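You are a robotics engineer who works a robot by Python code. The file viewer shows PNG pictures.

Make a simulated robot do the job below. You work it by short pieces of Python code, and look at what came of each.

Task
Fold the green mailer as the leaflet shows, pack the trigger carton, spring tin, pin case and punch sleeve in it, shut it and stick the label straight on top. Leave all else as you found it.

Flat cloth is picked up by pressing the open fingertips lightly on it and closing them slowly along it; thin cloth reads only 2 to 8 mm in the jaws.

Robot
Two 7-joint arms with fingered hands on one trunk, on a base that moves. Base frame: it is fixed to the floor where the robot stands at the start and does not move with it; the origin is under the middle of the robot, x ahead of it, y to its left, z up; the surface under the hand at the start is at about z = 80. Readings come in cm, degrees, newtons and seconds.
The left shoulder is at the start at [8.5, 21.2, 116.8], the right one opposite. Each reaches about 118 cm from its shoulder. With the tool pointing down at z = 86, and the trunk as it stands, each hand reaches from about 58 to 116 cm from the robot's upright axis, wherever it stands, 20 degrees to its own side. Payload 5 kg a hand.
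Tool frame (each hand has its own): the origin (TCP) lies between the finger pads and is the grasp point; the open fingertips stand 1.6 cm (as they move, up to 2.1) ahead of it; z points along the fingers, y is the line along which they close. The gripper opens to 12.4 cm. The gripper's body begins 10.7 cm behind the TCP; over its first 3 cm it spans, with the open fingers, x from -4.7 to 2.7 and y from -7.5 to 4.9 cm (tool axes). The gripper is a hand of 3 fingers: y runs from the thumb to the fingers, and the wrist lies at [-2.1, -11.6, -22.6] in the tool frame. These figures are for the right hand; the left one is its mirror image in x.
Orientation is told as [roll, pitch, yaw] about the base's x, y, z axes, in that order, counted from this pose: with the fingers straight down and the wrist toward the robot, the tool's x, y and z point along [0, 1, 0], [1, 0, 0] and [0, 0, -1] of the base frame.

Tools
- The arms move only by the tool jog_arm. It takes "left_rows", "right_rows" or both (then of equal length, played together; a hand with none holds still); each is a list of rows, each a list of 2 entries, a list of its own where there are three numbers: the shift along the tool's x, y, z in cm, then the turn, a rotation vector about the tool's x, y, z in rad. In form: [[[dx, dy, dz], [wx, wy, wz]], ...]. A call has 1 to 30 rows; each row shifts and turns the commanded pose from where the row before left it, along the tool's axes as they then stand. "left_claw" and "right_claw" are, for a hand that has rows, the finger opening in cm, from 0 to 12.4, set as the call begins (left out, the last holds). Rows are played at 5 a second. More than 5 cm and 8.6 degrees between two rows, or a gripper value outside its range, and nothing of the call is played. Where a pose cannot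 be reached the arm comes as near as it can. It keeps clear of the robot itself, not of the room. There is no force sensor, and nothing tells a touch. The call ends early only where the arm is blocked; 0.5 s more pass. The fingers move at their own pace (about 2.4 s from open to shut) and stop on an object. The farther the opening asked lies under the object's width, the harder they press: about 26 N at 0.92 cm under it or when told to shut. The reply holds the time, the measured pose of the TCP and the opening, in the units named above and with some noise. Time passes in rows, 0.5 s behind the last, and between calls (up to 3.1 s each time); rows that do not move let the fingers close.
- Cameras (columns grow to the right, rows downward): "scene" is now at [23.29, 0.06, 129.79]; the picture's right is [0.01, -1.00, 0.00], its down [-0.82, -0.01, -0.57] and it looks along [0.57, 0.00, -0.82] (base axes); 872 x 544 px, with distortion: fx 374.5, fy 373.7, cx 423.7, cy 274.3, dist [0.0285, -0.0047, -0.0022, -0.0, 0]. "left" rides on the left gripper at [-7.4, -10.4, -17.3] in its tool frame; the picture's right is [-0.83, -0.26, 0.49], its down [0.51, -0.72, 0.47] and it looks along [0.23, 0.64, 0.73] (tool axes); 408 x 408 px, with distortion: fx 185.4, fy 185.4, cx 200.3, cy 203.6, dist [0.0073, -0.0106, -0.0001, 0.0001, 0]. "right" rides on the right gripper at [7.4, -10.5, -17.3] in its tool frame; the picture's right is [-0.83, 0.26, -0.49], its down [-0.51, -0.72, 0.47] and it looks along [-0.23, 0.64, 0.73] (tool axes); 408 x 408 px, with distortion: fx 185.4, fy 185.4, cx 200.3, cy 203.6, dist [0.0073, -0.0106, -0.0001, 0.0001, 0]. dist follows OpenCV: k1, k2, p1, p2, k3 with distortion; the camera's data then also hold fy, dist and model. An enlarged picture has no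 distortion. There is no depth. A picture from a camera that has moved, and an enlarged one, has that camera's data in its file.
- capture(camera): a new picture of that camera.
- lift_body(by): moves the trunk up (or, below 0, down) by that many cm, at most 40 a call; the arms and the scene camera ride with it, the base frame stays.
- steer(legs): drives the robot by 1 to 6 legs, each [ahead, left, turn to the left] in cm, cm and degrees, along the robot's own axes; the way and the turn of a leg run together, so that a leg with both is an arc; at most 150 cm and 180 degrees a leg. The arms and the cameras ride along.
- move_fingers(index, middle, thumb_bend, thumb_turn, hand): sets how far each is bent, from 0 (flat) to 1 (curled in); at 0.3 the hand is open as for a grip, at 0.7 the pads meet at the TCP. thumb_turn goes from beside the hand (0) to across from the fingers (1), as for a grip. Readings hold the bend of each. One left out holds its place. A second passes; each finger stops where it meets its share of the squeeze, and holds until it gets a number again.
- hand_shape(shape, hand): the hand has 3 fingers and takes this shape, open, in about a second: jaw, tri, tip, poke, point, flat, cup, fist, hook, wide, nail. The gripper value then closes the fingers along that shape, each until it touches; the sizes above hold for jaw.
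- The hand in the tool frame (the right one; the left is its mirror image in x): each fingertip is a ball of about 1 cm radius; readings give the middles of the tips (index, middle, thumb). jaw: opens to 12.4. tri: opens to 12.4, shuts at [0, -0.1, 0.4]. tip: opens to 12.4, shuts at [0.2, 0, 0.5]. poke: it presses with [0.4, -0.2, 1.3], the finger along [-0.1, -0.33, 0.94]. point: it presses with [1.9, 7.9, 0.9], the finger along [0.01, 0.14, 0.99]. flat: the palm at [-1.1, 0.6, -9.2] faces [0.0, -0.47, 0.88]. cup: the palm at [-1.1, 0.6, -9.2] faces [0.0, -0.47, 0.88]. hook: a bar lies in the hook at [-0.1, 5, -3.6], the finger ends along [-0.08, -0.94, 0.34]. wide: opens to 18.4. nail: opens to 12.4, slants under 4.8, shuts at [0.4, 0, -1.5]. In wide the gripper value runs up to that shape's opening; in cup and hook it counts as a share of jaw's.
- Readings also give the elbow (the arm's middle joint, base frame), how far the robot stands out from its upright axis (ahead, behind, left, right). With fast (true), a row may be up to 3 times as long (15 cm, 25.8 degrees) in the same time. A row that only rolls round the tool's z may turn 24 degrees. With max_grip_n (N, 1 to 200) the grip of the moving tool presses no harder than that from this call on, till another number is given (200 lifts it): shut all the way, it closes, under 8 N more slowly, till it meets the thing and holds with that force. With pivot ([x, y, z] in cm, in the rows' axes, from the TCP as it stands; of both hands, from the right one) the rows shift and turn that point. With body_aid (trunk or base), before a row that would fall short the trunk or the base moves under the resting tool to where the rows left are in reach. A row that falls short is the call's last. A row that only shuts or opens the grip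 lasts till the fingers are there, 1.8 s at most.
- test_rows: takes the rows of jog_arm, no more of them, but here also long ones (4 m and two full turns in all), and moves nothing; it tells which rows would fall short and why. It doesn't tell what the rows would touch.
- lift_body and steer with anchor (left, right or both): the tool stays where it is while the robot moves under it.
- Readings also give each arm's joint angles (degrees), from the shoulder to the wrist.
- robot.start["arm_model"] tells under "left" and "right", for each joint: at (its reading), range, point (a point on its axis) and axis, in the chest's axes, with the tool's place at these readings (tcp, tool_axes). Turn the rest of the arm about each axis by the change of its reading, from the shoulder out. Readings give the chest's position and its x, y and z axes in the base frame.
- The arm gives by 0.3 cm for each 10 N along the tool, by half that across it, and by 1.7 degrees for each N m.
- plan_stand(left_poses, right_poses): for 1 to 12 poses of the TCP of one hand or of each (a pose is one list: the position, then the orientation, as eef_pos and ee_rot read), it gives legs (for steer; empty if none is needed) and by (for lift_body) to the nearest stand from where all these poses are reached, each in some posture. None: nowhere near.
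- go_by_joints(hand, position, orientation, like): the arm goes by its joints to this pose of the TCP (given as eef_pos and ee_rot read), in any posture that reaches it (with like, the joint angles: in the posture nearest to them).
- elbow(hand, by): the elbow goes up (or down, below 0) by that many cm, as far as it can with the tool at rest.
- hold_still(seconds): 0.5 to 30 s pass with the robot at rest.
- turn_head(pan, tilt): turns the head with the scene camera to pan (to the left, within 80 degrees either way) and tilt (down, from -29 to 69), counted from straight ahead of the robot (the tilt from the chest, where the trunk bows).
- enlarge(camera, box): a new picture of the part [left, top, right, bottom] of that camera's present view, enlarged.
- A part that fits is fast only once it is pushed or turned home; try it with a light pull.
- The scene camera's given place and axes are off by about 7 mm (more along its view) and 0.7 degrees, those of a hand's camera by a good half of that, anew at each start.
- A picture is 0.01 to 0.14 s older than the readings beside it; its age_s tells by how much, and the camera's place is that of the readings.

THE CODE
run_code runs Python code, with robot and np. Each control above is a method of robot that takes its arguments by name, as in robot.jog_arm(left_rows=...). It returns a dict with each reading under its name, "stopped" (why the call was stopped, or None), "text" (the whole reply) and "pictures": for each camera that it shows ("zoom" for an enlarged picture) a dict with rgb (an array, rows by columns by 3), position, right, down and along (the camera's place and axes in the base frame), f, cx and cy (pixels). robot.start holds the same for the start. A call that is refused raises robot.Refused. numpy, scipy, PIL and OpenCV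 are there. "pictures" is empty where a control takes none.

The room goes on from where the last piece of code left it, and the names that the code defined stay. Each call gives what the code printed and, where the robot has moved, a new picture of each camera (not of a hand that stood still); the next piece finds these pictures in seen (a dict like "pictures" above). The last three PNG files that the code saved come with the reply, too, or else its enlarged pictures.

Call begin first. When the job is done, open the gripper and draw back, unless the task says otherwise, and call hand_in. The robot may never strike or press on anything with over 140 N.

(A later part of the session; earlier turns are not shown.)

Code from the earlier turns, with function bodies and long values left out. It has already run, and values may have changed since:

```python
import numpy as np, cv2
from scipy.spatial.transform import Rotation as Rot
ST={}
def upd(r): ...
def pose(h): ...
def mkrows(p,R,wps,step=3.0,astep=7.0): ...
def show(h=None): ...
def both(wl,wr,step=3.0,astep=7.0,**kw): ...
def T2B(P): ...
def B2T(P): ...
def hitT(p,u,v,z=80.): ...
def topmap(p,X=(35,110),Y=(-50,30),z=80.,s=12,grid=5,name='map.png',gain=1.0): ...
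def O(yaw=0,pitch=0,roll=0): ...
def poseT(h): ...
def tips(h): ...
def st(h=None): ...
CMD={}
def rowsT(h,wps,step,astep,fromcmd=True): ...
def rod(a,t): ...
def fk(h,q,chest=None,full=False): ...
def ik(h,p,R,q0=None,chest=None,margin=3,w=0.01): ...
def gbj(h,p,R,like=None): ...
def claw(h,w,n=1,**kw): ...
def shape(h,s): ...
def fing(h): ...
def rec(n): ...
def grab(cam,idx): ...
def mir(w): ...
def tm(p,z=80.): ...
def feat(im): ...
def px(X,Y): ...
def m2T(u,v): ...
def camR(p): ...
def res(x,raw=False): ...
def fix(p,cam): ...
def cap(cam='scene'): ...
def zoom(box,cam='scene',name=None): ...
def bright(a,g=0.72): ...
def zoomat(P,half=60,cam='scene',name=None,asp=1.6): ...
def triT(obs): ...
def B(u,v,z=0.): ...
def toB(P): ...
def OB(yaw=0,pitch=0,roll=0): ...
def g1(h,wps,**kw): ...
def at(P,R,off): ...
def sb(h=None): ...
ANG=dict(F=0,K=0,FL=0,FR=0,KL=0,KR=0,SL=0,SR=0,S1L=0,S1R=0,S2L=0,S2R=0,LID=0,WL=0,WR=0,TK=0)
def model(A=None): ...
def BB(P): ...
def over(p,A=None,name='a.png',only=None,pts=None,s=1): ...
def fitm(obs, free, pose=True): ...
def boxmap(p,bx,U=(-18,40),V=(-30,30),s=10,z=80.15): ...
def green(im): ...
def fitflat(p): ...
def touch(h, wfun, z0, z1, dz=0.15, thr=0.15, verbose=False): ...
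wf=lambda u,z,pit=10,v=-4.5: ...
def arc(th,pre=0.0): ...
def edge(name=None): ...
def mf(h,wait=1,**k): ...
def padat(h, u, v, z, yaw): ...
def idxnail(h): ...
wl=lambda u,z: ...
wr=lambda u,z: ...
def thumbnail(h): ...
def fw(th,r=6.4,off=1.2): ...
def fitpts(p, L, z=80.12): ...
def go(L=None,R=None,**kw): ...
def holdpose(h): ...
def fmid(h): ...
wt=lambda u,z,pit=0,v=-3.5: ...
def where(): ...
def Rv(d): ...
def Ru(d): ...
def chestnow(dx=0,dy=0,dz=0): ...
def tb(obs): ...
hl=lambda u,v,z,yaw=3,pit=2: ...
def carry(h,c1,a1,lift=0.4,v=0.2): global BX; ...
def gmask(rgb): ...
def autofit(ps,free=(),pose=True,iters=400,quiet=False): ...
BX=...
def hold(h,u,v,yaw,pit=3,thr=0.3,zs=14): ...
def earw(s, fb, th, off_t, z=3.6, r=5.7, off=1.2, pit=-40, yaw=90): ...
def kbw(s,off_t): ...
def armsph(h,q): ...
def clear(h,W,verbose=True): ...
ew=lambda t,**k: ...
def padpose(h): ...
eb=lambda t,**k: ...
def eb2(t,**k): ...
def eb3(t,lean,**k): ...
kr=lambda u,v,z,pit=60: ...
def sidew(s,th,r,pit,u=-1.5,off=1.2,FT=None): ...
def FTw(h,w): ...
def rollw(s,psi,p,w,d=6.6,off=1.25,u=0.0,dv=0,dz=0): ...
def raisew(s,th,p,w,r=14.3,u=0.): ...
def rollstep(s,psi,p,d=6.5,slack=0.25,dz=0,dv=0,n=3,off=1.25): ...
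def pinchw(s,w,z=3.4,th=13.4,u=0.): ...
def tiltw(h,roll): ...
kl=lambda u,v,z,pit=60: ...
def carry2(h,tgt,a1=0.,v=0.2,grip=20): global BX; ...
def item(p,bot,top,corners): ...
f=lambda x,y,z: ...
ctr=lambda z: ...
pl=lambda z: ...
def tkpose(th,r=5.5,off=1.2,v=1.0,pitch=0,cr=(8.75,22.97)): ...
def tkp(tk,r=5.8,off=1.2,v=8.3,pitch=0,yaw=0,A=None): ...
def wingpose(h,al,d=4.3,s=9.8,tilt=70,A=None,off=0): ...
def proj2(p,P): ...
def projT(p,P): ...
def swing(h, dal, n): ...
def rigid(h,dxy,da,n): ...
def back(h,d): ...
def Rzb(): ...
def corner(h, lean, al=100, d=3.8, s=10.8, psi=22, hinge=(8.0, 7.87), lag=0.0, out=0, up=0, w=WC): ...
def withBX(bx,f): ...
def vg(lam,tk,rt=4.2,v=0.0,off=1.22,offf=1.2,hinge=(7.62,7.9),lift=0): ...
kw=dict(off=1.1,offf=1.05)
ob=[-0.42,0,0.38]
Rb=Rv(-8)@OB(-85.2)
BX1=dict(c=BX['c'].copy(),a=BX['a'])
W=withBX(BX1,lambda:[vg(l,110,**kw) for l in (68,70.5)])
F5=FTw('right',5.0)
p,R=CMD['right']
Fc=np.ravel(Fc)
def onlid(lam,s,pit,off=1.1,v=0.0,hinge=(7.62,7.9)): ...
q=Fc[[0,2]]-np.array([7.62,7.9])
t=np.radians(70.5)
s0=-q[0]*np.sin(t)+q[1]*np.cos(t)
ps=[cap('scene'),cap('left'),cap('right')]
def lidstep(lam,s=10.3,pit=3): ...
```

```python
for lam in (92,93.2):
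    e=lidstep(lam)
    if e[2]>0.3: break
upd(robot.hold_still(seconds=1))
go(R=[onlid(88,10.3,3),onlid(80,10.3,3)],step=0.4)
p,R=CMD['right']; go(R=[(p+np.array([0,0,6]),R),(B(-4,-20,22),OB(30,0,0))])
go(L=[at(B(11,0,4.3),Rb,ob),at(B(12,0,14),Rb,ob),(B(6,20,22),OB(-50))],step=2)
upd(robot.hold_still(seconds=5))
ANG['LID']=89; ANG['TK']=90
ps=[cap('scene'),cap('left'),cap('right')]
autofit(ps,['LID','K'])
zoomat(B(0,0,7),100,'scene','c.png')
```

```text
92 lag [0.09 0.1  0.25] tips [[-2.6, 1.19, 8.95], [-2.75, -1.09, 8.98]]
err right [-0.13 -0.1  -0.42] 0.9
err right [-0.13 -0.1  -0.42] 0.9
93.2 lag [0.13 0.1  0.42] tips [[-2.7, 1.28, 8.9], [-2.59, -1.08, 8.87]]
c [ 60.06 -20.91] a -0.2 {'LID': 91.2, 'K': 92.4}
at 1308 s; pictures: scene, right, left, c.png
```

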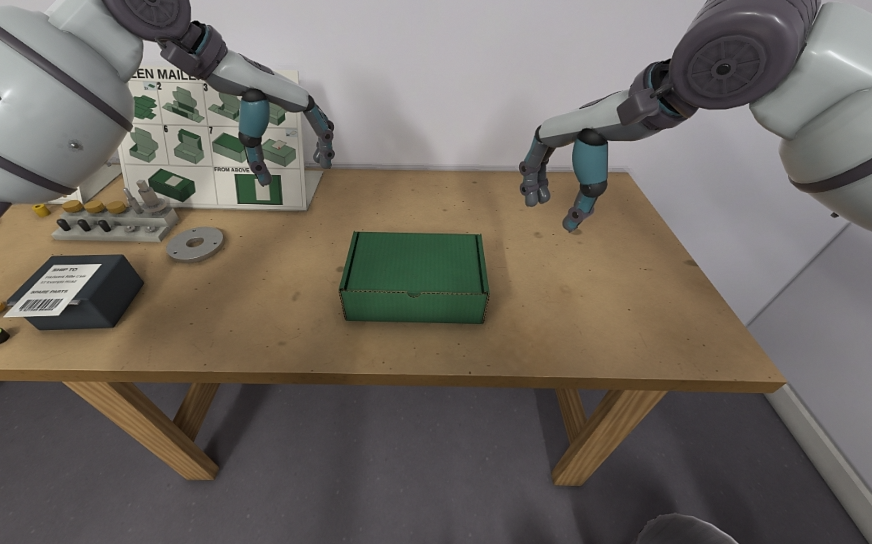

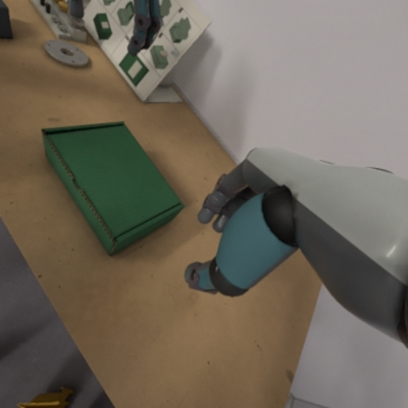

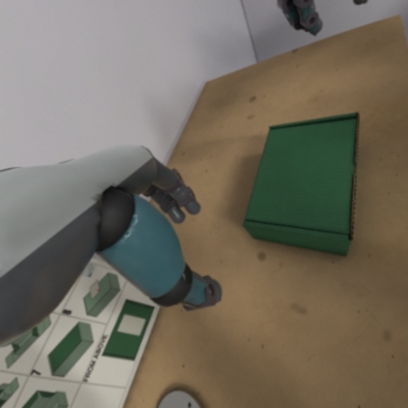

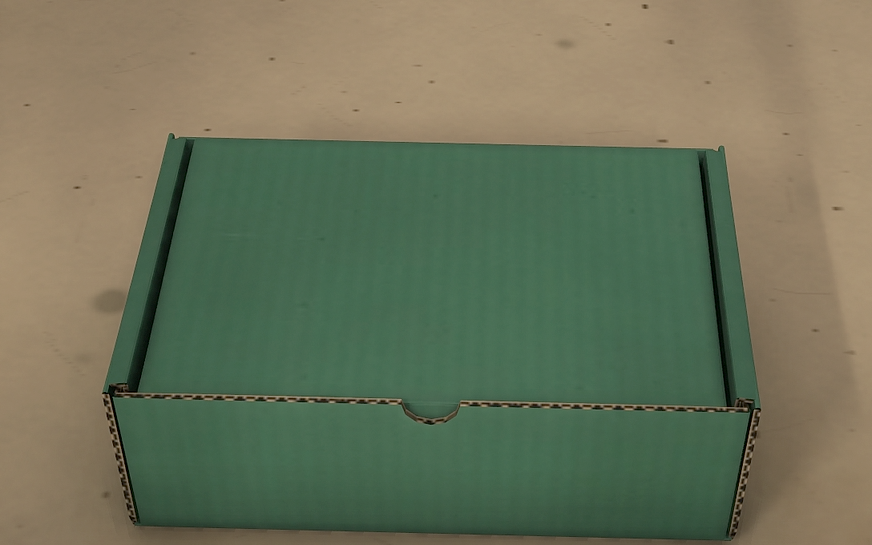

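```python
BXc=dict(c=BX['c'].copy(),a=BX['a'])
go(L=[(B(-8,18,30),OB(-20))])
zoom([215,120,305,176],'scene','a.png')
zoom([135,155,305,215],'scene','b.png')
zoom([0,240,150,334],'scene','c.png')
```

```text
at 1309 s; pictures: scene, left, a.png, b.png, c.png
```

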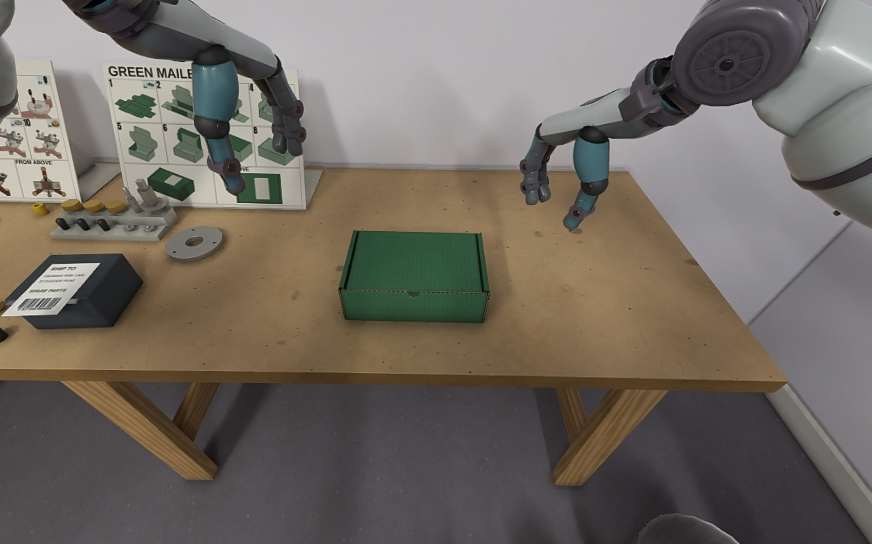

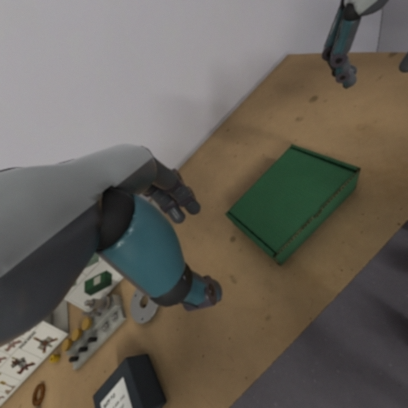

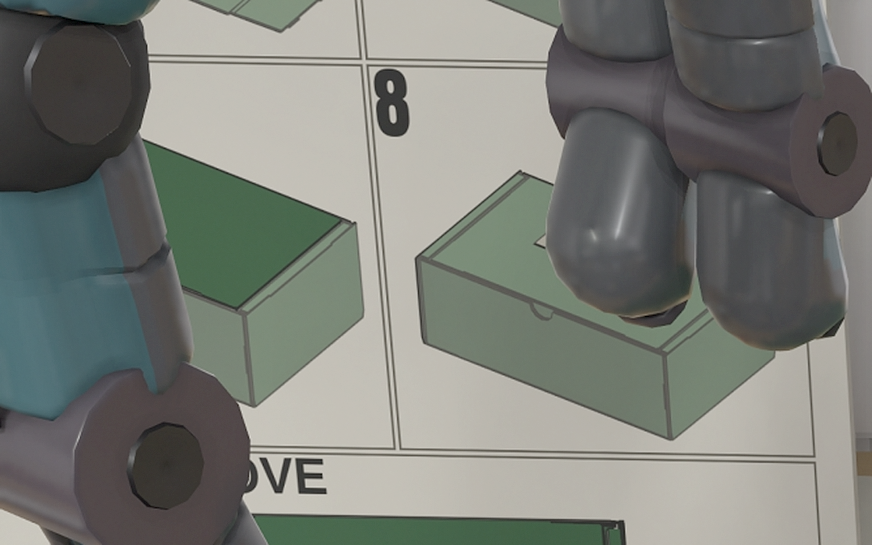

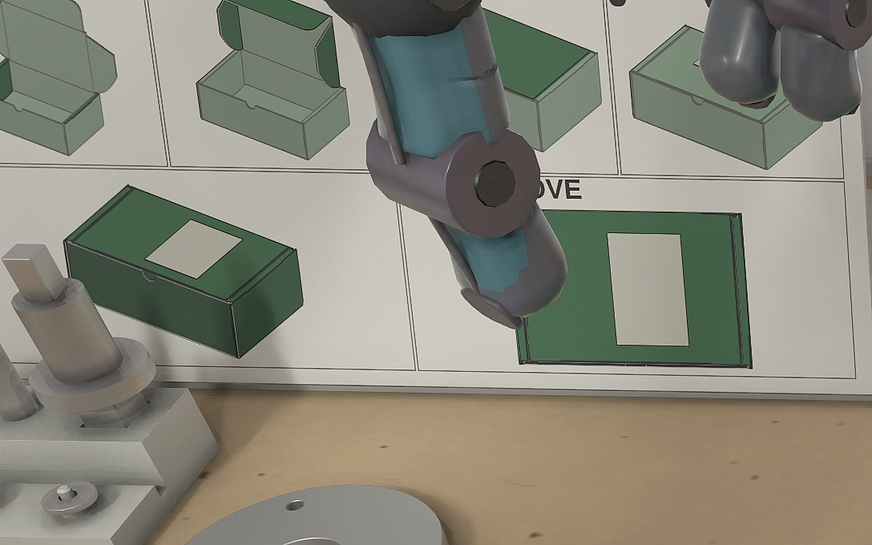

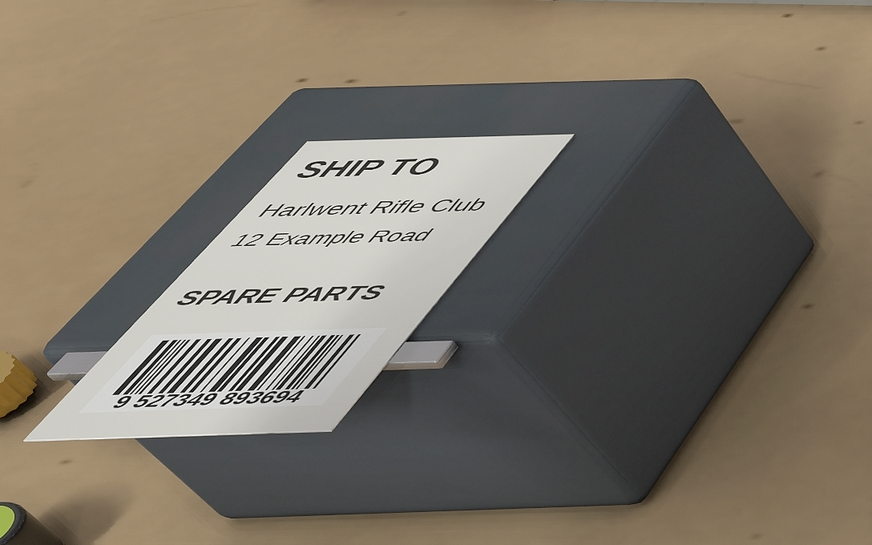

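```python
W=[(np.array([58,22,108.]),O(0,0)),(np.array([62,42,104.]),O(0,0))]
clear('left',W); go(L=W,left_claw=3.0)
upd(robot.turn_head(pan=45,tilt=40))
z1=zoomat([51.5,36,87.6],70,'scene','a.png'); z2=zoomat([51.5,36,87.6],70,'left','b.png')
```

```text
left {} [ 91.  74. -38.  85.  76. -74.   4.]
err left [-0.39  0.04 -0.38] 0.2
at 1315 s; pictures: scene, left, a.png, b.png
```

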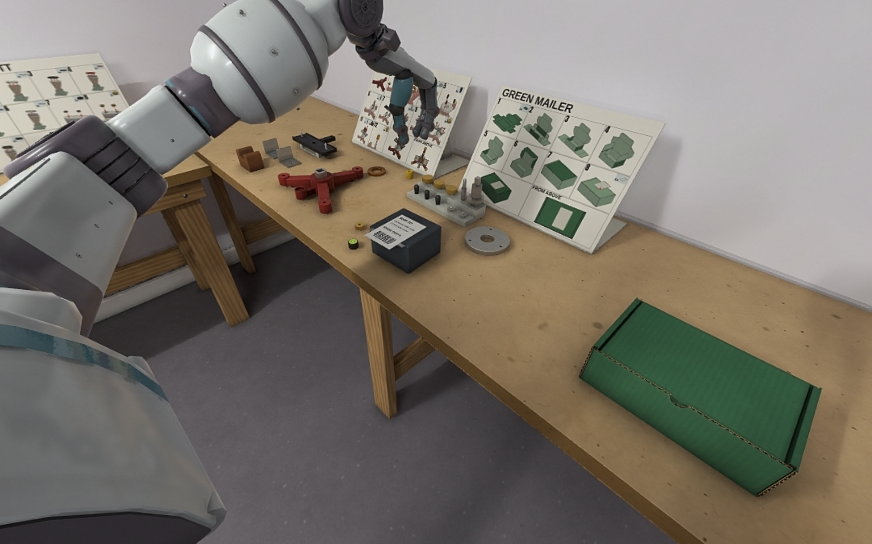

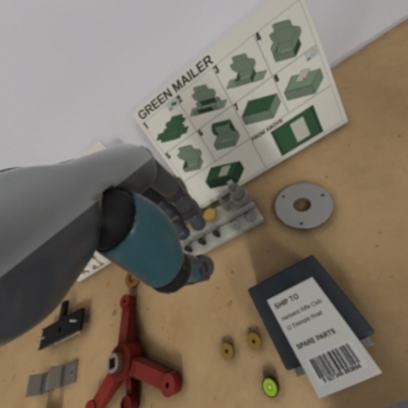

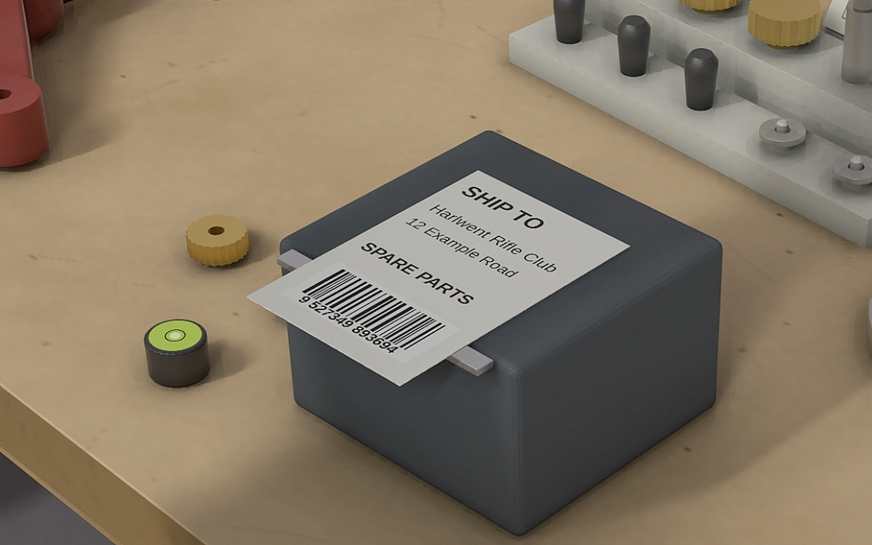

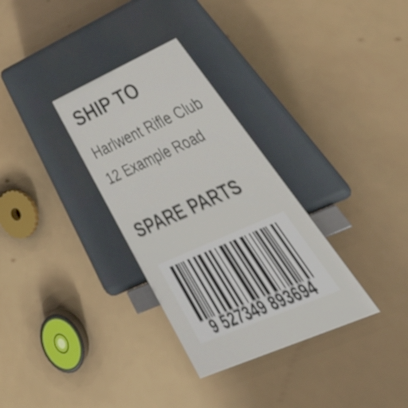

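```python
pts={'farL':((477,170),(52,101)),'farR':((630,245),(177,38)),'nearL':((246,296),(200,378)),'nearR':((401,386),(380,312)),'barR':((477,371),(351,226)),'barL':((277,260),(137,313))}
LB={}
for k,(a,b) in pts.items():
    X,e=triT([(z1,*a),(z2,*b)]); LB[k]=np.ravel(X); print(k,np.round(X,2),np.round(e,2), hitT(z2,*b,87.63).round(2), hitT(z1,*a,87.63).round(2))
d=(LB['farL']+LB['farR']-LB['nearL']-LB['nearR'])/2; print(np.linalg.norm(d),np.degrees(np.arctan2(d[1],d[0])),np.linalg.norm(LB['nearL']-LB['nearR']))
zoomat([92,15,86],45,'scene','c.png')
```

```text
farL [57.22 40.39 87.55] [0.12 0.12] [57.3  40.3  87.63] [57.05 40.37 87.63]
farR [57.67 32.73 87.68] [0.1 0.1] [57.75 32.67 87.63] [57.64 32.83 87.63]
nearL [45.84 39.6  87.57] [0.07 0.07] [45.9  39.54 87.63] [45.76 39.6  87.63]
nearR [46.35 31.99 87.56] [0.04 0.04] [46.39 31.97 87.63] [46.27 31.95 87.63]
barR [48.85 31.01 87.45] [0.07 0.07] [48.92 30.98 87.63] [48.63 30.87 87.63]
barL [48.19 40.96 87.34] [0.06 0.06] [48.27 40.86 87.63] [47.91 40.65 87.63]
11.37882375407921 3.8575003134794117 7.622758506951085
at 1315 s; pictures: c.png
```

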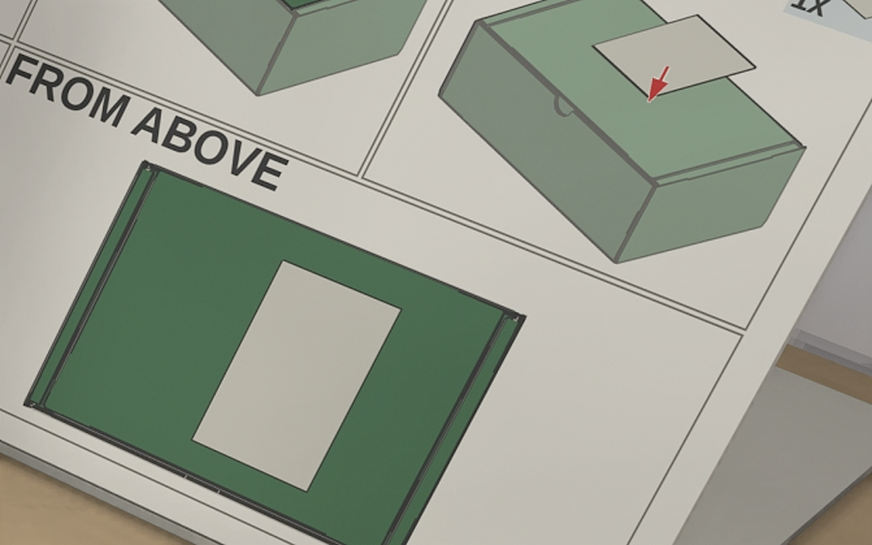

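```python
zl=zoom([524,192,596,244],'scene','c.png'); print(zl['rgb'].shape)
mid=(LB['nearL']+LB['nearR'])/2; ya=3.86; dl=np.array([np.cos(np.radians(ya)),np.sin(np.radians(ya)),0])
RLb=O(ya,-90); print(RLb.round(2))
CP=[0,0,0.45]
def lpose(d,dz=0): return at(np.r_[mid[:2],87.58+dz]+dl*d,RLb,CP)
W=[(np.array([46,34,104.]),O(0,-25)),(np.array([38,34,96.]),O(2,-60)),lpose(-8),lpose(1.2)]
clear('left',W); go(L=W,test=True)
```

```text
(545, 872, 3)
[[-0.07  0.    1.  ]
 [ 1.    0.    0.07]
 [ 0.    1.   -0.  ]]
IK short 6.38 [ 167.  144. -144.  113.   29.   37.   21.]
IK short 11.13 [ 167.  137. -144.  114.   39.   29.   13.]
left {} [ 167.  137. -144.  114.   39.   29.   13.]
every row is in reach
left fingertips at the last pose, as now bent (base frame): [[30.1, 50.9, 90.2], [29.0, 53.1, 90.2], [29.6, 51.7, 85.2]]
at 1315 s; pictures: scene, c.png
```

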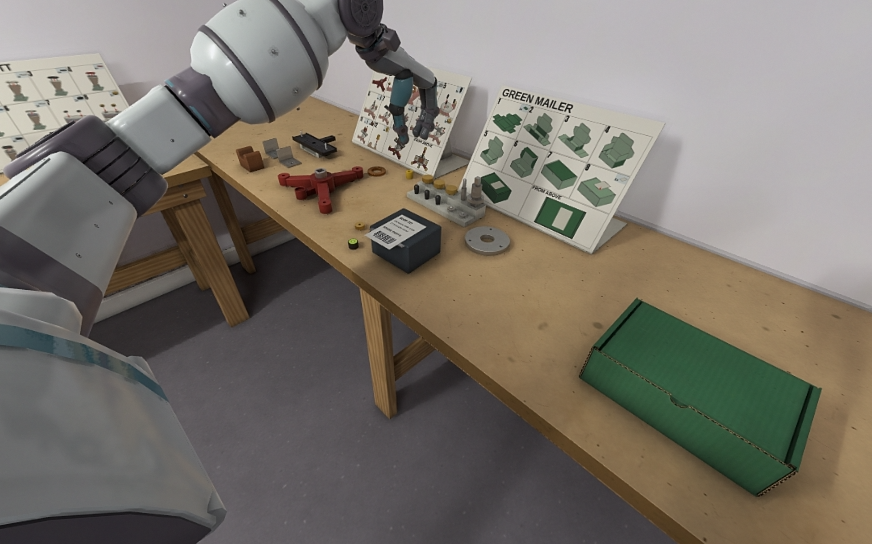

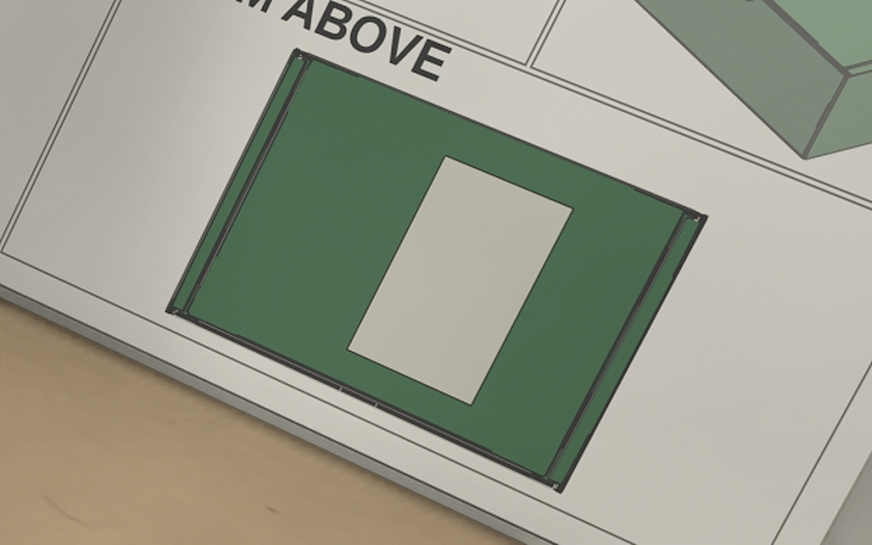

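```python
Hh=cv2.getPerspectiveTransform(np.float32([[295,48],[709,216],[561,493],[165,311]]),np.float32([[7.95,12.3],[7.95,-12.3],[-7.95,-12.3],[-7.95,12.3]]))
Lc=cv2.perspectiveTransform(np.float32([[[445,155],[574,209],[472,405],[347,349]]]),Hh)[0]; print(Lc,Lc.mean(0))
from scipy.spatial.transform import Slerp
def dense(h,W,n=10):
    cur=poseT(h); out=[]
    for p,R in W:
        sl=Slerp([0,1],Rot.from_matrix([cur[1],R]))
        for t in np.linspace(0,1,n+1)[1:]: out.append((cur[0]*(1-t)+np.array(p)*t,sl(t).as_matrix()))
        cur=(np.array(p),R)
    return out
D=dense('left',W); q=ST['left_joint angles']
for i,(p,R) in enumerate(D):
    q,e=ik('left',p,R,q)
    if i%4==3: print(p.round(0),np.round(q),round(e,2))
clear('left',D)
print([ (j['range']) for j in robot.start['arm_model']['left']['joints']] if 'joints' in robot.start['arm_model']['left'] else robot.start['arm_model']['left'])
```

```text
[[ 5.73  1.83]
 [ 5.7  -5.83]
 [-5.7  -5.85]
 [-5.72  1.78]] [ 0.   -2.02]
[ 56.  39. 104.] [ 80.  91. -39. 103.  82. -52.  15.] 0.0
[ 49.  36. 104.] [ 80. 107. -51. 118.  75. -29.  29.] 0.0
[ 44.  34. 102.] [102. 113. -78. 128.  42. -18.  55.] 0.0
[41. 34. 99.] [ 140.  122. -115.  131.   12.  -13.   65.] 0.0
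[38. 34. 96.] [ 160.  139. -132.  130.    0.   -1.   59.] 0.0
[38. 34. 93.] [ 165.  144. -142.  124.   39.   17.   12.] 0.0
[38. 35. 89.] [ 166.  144. -144.  117.   32.   31.   17.] 3.79
[39. 35. 88.] [ 167.  144. -144.  114.   30.   35.   19.] 7.05
[43. 36. 88.] [ 167.  142. -144.  115.   34.   32.   17.] 9.06
[47. 36. 88.] [ 167.  137. -144.  114.   39.   29.   13.] 11.13
IK short 1.24 [ 166.  144. -144.  120.   37.   25.   12.]
IK short 2.51 [ 166.  144. -144.  118.   35.   28.   15.]
IK short 3.79 [ 166.  144. -144.  117.   32.   31.   17.]
IK short 5.08 [ 166.  144. -144.  115.   31.   34.   19.]
IK short 6.38 [ 167.  144. -144.  113.   29.   37.   21.]
IK short 6.67 [ 167.  144. -144.  114.   29.   36.   20.]
IK short 7.05 [ 167.  144. -144.  114.   30.   35.   19.]
IK short 7.49 [ 167.  144. -144.  115.   31.   34.   19.]
IK short 8.0 [ 167.  144. -144.  115.   31.   33.   18.]
IK short 8.53 [ 167.  143. -144.  115.   33.   33.   17.]
IK short 9.06 [ 167.  142. -144.  115.   34.   32.   17.]
IK short 9.58 [ 167.  140. -144.  115.   35.   31.   16.]
IK short 10.1 [ 167.  139. -144.  115.   37.   30.   15.]
IK short 10.61 [ 167.  138. -144.  114.   38.   30.   14.]
IK short 11.13 [ 167.  137. -144.  114.   39.   29.   13.]
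left {} [ 167.  137. -144.  114.   39.   29.   13.]
{'at': [81.46, 47.5, -31.15, 110.67, 46.85, -93.33, 36.06], 'range': [[-66.0, 170.0], [-23.0, 147.0], [-147.0, 147.0], [2.0, 144.0], [-164.0, 164.0], [-115.0, 115.0], [-172.0, 172.0]], 'point': [[2.0, 12.79, 0.0], [2.0, 21.17, 0.0], [11.59, 31.75, -1.44], [35.77, 55.19, -1.96], [41.99, 48.92, 9.64], [49.08, 31.29, 32.89], [54.21, 31.29, 30.92]], 'axis': [[0.0, -1.0, 0.0], [0.1485, 0.0, 0.9889], [-0.6681, -0.7373, 0.1003], [0.5472, -0.5782, -0.6052], [-0.2359, 0.5872, -0.7743], [-0.2117, -0.8087, -0.5488], [-0.9331, 0.0003, 0.3596]], 'slides': [False, False, False, False, False, False, False], 'tcp': [70.83, 29.15, 19.88], 'tool_axes': [[0.0001, 1.0, -0.0005], [0.8487, 0.0002, 0.5288], [0.5288, -0.0005, -0.8487]]}
at 1315 s; pictures: none, as the robot has not moved
```

```python
print(ST['left_joint angles'],B2T(ST['left_elbow']))
rng=np.random.default_rng(0); lo=np.array([-66,-23,-147,2,-164,-115,-172]); hi=np.array([170,147,147,144,164,115,172])
def sols(h,p,R,n=25):
    out=[]
    for i in range(n):
        q,e=ik(h,p,R,rng.uniform(lo*0.6,hi*0.6))
        if e<0.2: out.append((min((q-lo).min(),(hi-q).min()),q))
    out.sort(key=lambda t:-t[0]); return out
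place=at(B(-4.5,-2,10.5),OB(0,-76),CP)
for nm,w in (('pick',lpose(1.2)),('place',place)):
    print(nm)
    for m,q in sols('left',*w)[:8]: print(round(m),q.round(0),[np.round(c).tolist() for c,r in armsph('left',q)[:1]])
```

```text
[90.5, 72.6, -36.1, 84.5, 75.0, -75.4, 4.1] [  9.25  43.74 110.84]
pick
41 [ 12.  26.  27. 103.  12.  36.  25.] [[-17.0, 21.0, 76.0]]
41 [ 11.  28.  26. 103.  16.  36.  22.] [[-18.0, 22.0, 77.0]]
41 [  9.  31.  24. 103.  23.  37.  16.] [[-18.0, 24.0, 78.0]]
41 [  5.  40.  18. 103.  41.  43.   3.] [[-19.0, 30.0, 83.0]]
41 [  5.  39.  18. 103.  39.  42.   4.] [[-19.0, 29.0, 83.0]]
41 [  5.  41.  17. 103.  43.  44.   1.] [[-19.0, 30.0, 84.0]]
41 [  3.  45.  15. 103.  49.  47.  -3.] [[-19.0, 32.0, 86.0]]
39 [ 18.  16.  35. 103. -15.  36.  47.] [[-13.0, 13.0, 72.0]]
place
23 [ 29.   5. -31. 121. -88. -28.  78.] [[-5.0, 1.0, 69.0]]
23 [ 32.   9. -34. 121. -86. -34.  79.] [[-3.0, 4.0, 69.0]]
23 [ 34.  12. -37. 121. -85. -38.  79.] [[-1.0, 6.0, 70.0]]
23 [ 33.  11. -36. 121. -85. -36.  79.] [[-2.0, 5.0, 69.0]]
23 [ 44.  22. -49. 121. -79. -53.  82.] [[6.0, 14.0, 73.0]]
23 [ 41.  20. -46. 121. -81. -49.  81.] [[4.0, 12.0, 72.0]]
23 [ 55.  29. -62. 121. -75. -65.  85.] [[13.0, 19.0, 78.0]]
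23 [ 42.  21. -47. 121. 100.  50. -99.] [[5.0, 13.0, 72.0]]
at 1315 s; pictures: none, as the robot has not moved
```

```python
go(L=[(np.array([48,34,106.]),O(0,-30))]); print(ST['left_joint angles'],B2T(ST['left_elbow']))
r=upd(robot.elbow(hand='left',by=-25)); print(r['text'][:200]); print(ST['left_joint angles'],B2T(ST['left_elbow']))
go(L=[(np.array([42,34,101.]),O(2,-62))],sync=True); print(ST['left_joint angles'],B2T(ST['left_elbow']))
W=[(np.array([39,35,94.]),O(3,-85)),lpose(-7)]
D=dense('left',W+[lpose(1.2)]); clear('left',D)
```

```text
[84.9, 111.0, -57.5, 124.0, 53.0, -20.1, 50.0] [-16.09  44.4  126.58]
time_s: 1320.4
left_eef_pos: [31.26, 50.26, 106.3]
left_ee_rot: [0.1, -29.9, 23.0]
left_gripper_width: 2.93
left_shape: jaw
left_bend: [0.61, 0.61, 0.61, 1.0]
left_fingertips: [[-0.86, 2.46, 0.53], [1
[168.6, 110.2, -120.3, 123.9, 64.1, -45.8, 21.7] [-13.81  44.4  105.33]
[167.7, 135.8, -132.1, 130.1, 30.2, -6.7, 30.7] [-26.57  33.38  91.58]
left {'disp': (7.7, 10), 'table': (5.2, 10)} [ 116.   83. -142.  103.  -84.  -97.  161.]
at 1322 s; pictures: scene, left
```

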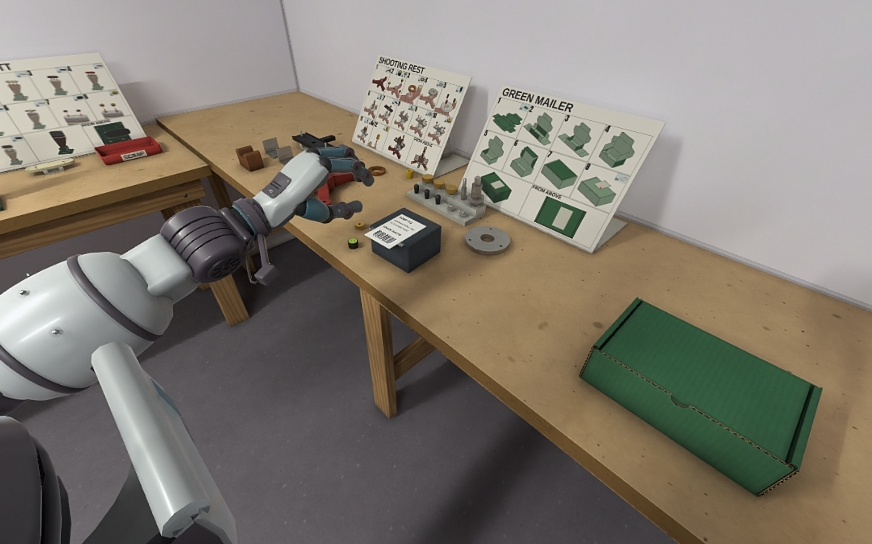

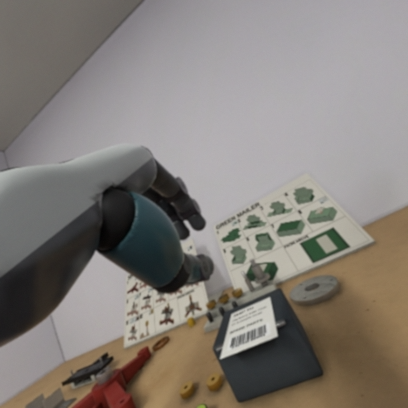

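```python
go(L=[(np.array([45,34,113.]),O(2,-55))]); q0=np.array(ST['left_joint angles']); print(q0)
tgt=(np.array([45,34,110.]),O(3,-75))
q1,e=ik('left',*tgt,[10,45,15,120,40,20,5]); print(q1.round(0),e)
for t in np.linspace(0,1,7):
    q=q0+(q1-q0)*t; p,R=fk('left',q); S=armsph('left',q)
    print(round(t,2),p.round(0),'elbow',S[0][0].round(0),'wrist',S[6][0].round(0),'cam',S[7][0].round(0))
```

```text
[ 153.2  119.2 -109.9  131.3   34.6  -20.    46.8]
[  6.  40.  45. 129.  44.  -8.  12.] 0.0001463989075902929
0.0 [ 45.  34. 113.] elbow [-23.  42. 105.] wrist [ 20.  35. 116.] cam [ 25.  26. 114.]
0.17 [ 50.  26. 120.] elbow [-16.  45. 116.] wrist [ 25.  30. 124.] cam [ 29.  21. 119.]
0.33 [ 55.  12. 122.] elbow [ -5.  46. 118.] wrist [ 32.  22. 126.] cam [ 33.  13. 120.]
0.5 [ 56.   2. 123.] elbow [  4.  45. 112.] wrist [ 35.  17. 124.] cam [ 35.   7. 119.]
0.67 [ 56.   2. 123.] elbow [  5.  42. 100.] wrist [ 36.  17. 120.] cam [ 36.   7. 116.]
0.83 [ 54.  14. 118.] elbow [-3. 38. 89.] wrist [ 32.  25. 112.] cam [ 34.  14. 111.]
1.0 [ 45.  34. 110.] elbow [-19.  31.  84.] wrist [ 20.  35. 105.] cam [ 26.  26. 104.]
at 1324 s; pictures: scene, left
```

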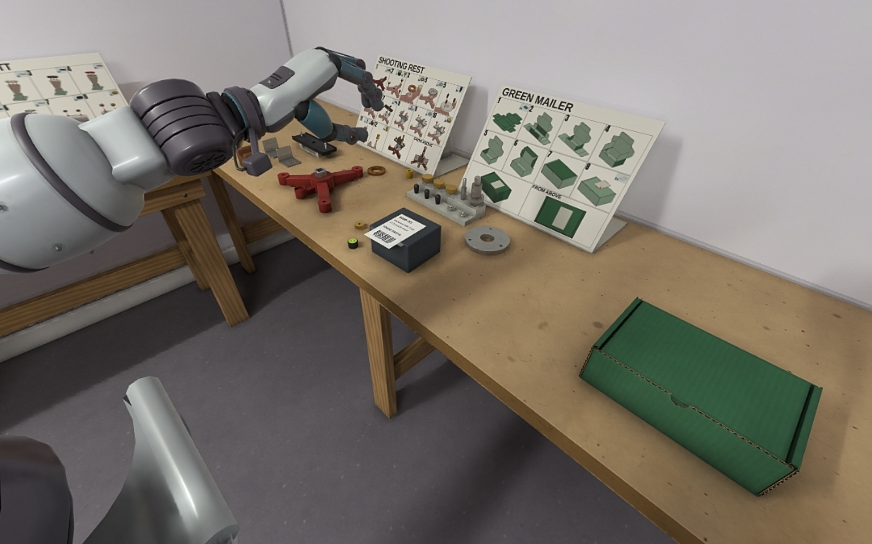

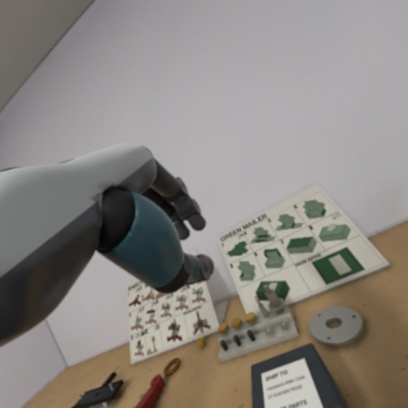

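```python
qm=(q0+q1)/2; pm,Rm=fk('left',qm)
for (p,R),q in (((pm,Rm),qm),(tgt,q1)):
    try:
        r=gbj('left',p,R,like=q); print(r['stopped'],ST['left_joint angles'],B2T(ST['left_elbow']),poseT('left')[0])
    except robot.Refused as e: print('refused',e); break
W=[(np.array([40,35,97.]),O(3,-88)),lpose(-7)]
D=dense('left',W+[lpose(1.2)]); clear('left',D)
```

```text
None [84.1, 80.6, -37.3, 130.3, 36.8, -13.7, 32.7] [  3.49  45.31 112.44] [ 56.02   1.91 122.69]
refused it found no way there; nothing moved
left {'disp': (7.7, 10), 'table': (5.2, 10)} [ 10.  30.  25. 103.  20.  36.  19.]
at 1329 s; pictures: scene, left
```

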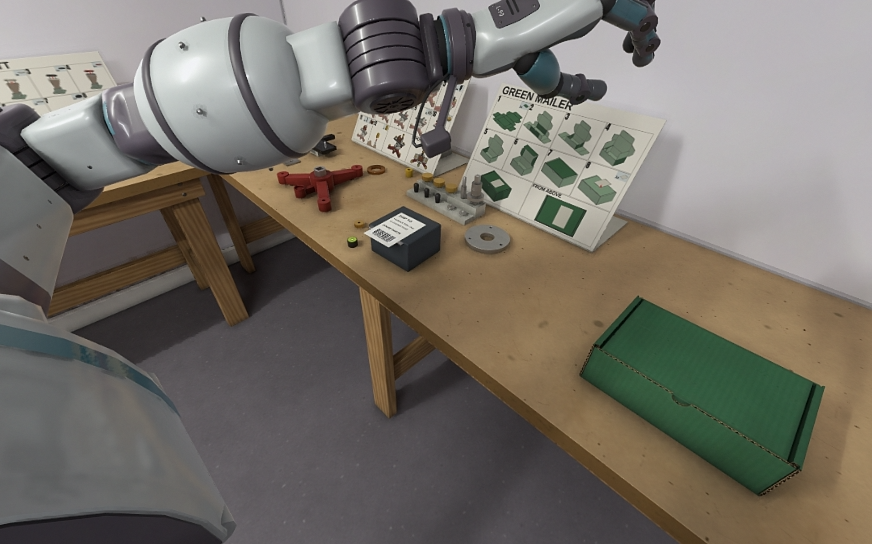

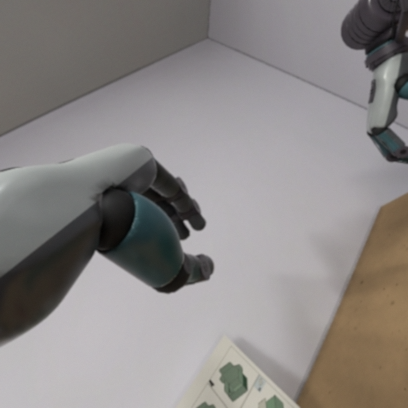

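```python
go(L=[(np.array([62,2,112.]),O(0,-70))],sync=True); print(ST['left_joint angles'],B2T(ST['left_elbow']))
r=upd(robot.elbow(hand='left',by=-25)); print(r['stopped'],ST['left_joint angles'],B2T(ST['left_elbow']))
W=[(np.array([52,24,104.]),O(2,-85)),(np.array([42,35,98.]),O(3,-90)),lpose(-7)]
D=dense('left',W+[lpose(1.2)]); clear('left',D); go(L=W+[lpose(1.2)],sync=True,test=True)
```

```text
[53.4, 42.7, -17.7, 133.3, -19.1, -47.8, 57.0] [10.36 30.4  84.72]
None [48.5, 10.8, 2.2, 133.1, 4.2, -42.8, 8.0] [11.25  7.76 72.64]
left {'disp': (7.7, 10), 'table': (5.2, 10)} [ 10.  29.  25. 102.  19.  37.  20.]
every row is in reach
left fingertips at the last pose, as now bent (base frame): [[30.0, 50.9, 89.9], [28.9, 53.0, 89.9], [29.5, 51.6, 84.9]]
at 1332 s; pictures: scene, left
```

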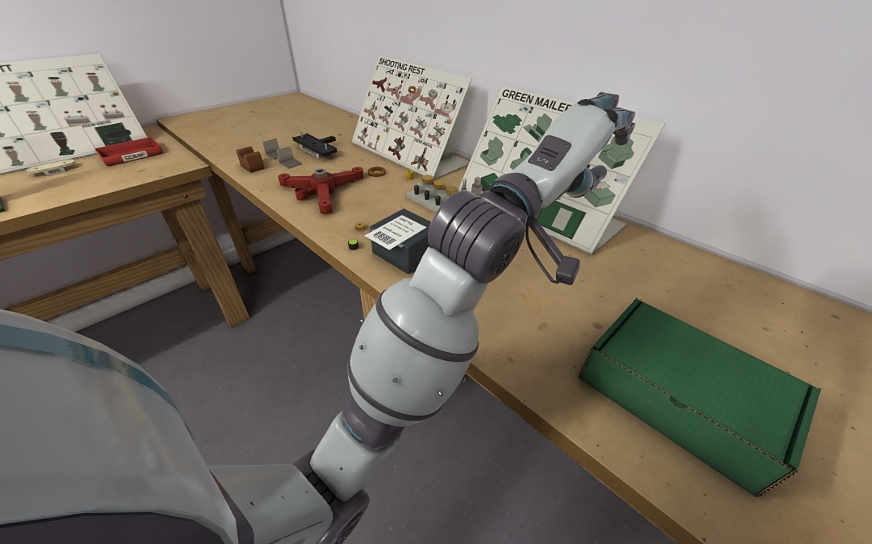

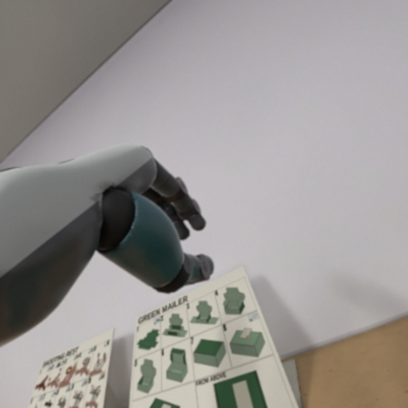

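```python
go(L=W,sync=True); print(ST['left_joint angles'],B2T(ST['left_elbow']))
go(L=[lpose(-4)],step=1.5); st('left')
z1=zoomat([46,36,87.6],60,'scene','a.png'); z2=zoomat([45,36,87.6],60,'left','b.png')
```

```text
[0.2, 25.9, 29.9, 108.3, 18.9, 40.4, 21.3] [-25.35  20.74  79.36]
L [41.71 35.57 87.33] rpy [ 164.3  -89.6 -160.4] w 2.93 tips [[42.28, 34.74, 89.79], [42.08, 37.09, 89.71], [42.11, 35.68, 84.7]] J [4.0, 27.0, 28.1, 106.3, 18.6, 38.9, 20.8]
at 1337 s; pictures: scene, left, a.png, b.png
```

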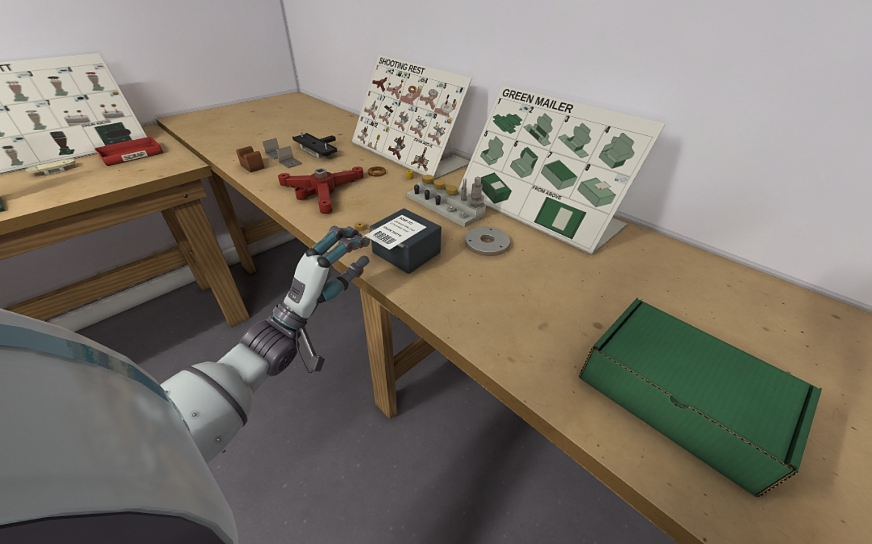

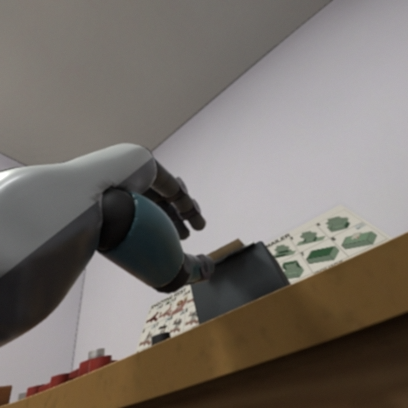

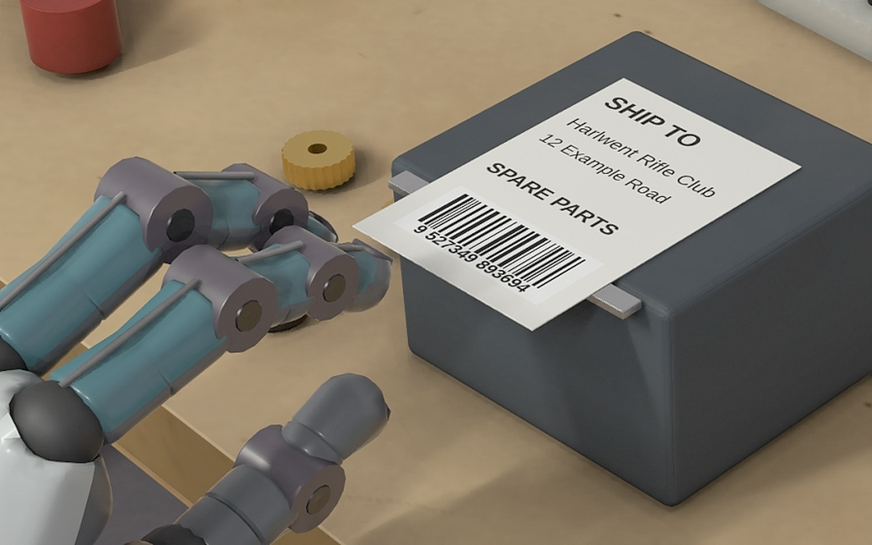

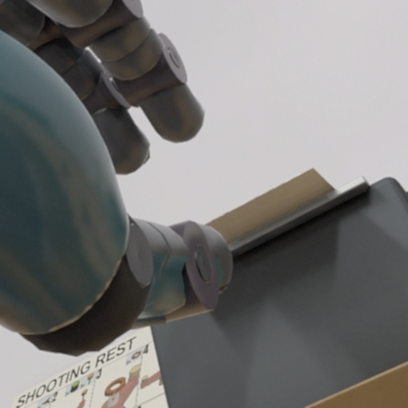

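```python
X,e=triT([(z1,533,330),(z2,313,168)]); print(X,e)
X2,e=triT([(z1,627,313),(z2,362,180)]); print(X2,e)
zc=float(np.ravel(X)[2]); dz=(zc+87.58)/2-87.58
go(L=[lpose(-1,dz+0.15),lpose(1.15,dz+0.15)],step=0.8); go(L=[lpose(1.15,dz+0.15)]); st('left')
z1=zoomat([47,36,87.6],50,'scene','a.png'); z2=zoomat([47,36,87.6],50,'left','b.png')
```

```text
[46.37 32.1  87.51] [0.02, 0.02]
[48.99 31.14 87.34] [0.03, 0.03]
L [46.88 36.   87.61] rpy [ 163.   -89.7 -159.2] w 2.93 tips [[47.46, 35.18, 90.07], [47.25, 37.53, 89.98], [47.28, 36.11, 84.98]] J [10.5, 28.8, 25.0, 102.4, 18.2, 36.9, 20.0]
at 1340 s; pictures: scene, left, a.png, b.png
```

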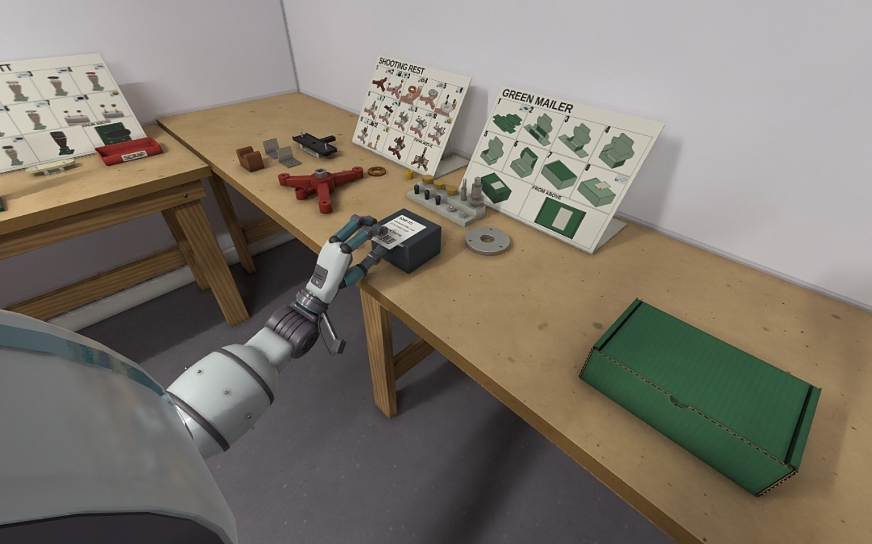

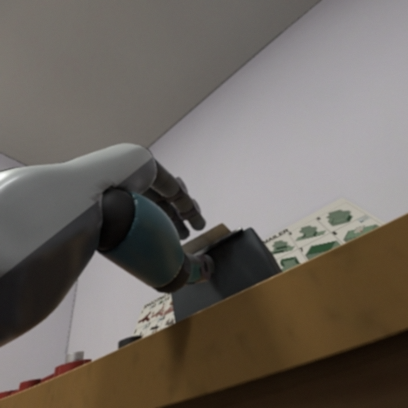

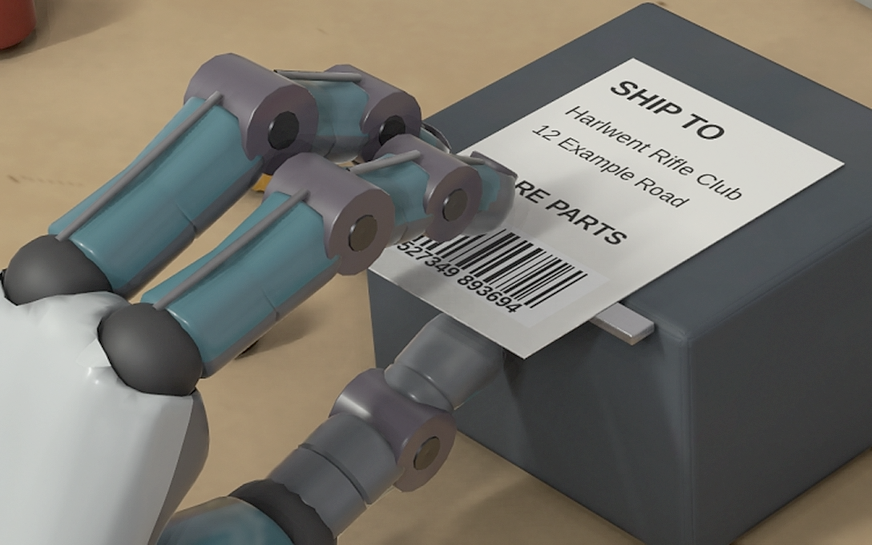

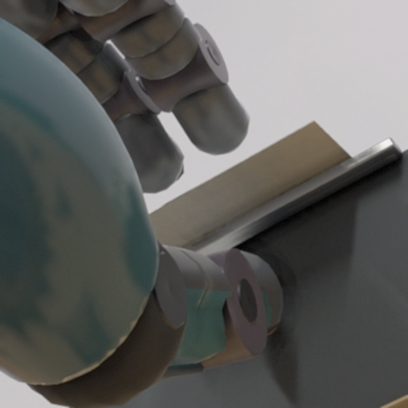

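```python
claw('left',0,7,max_grip_n=12); st('left'); fing('left')
z1=zoomat([50,36,87.6],50,'scene','a.png'); z2=zoomat([47,36,87.6],50,'left','b.png')
```

```text
L [46.88 36.   87.61] rpy [ 163.8  -89.7 -160. ] w 0.01 tips [[47.43, 35.19, 88.43], [47.29, 37.6, 88.4], [47.13, 36.01, 86.84]] J [10.5, 28.8, 25.0, 102.4, 18.2, 36.9, 20.0]
left jaw 0.01 [0.7, 0.7, 0.7, 1.0] [[-0.85, 0.82, 0.49], [1.57, 0.79, 0.51], [-0.01, -0.77, 0.24]]
at 1342 s; pictures: scene, left, a.png, b.png
```

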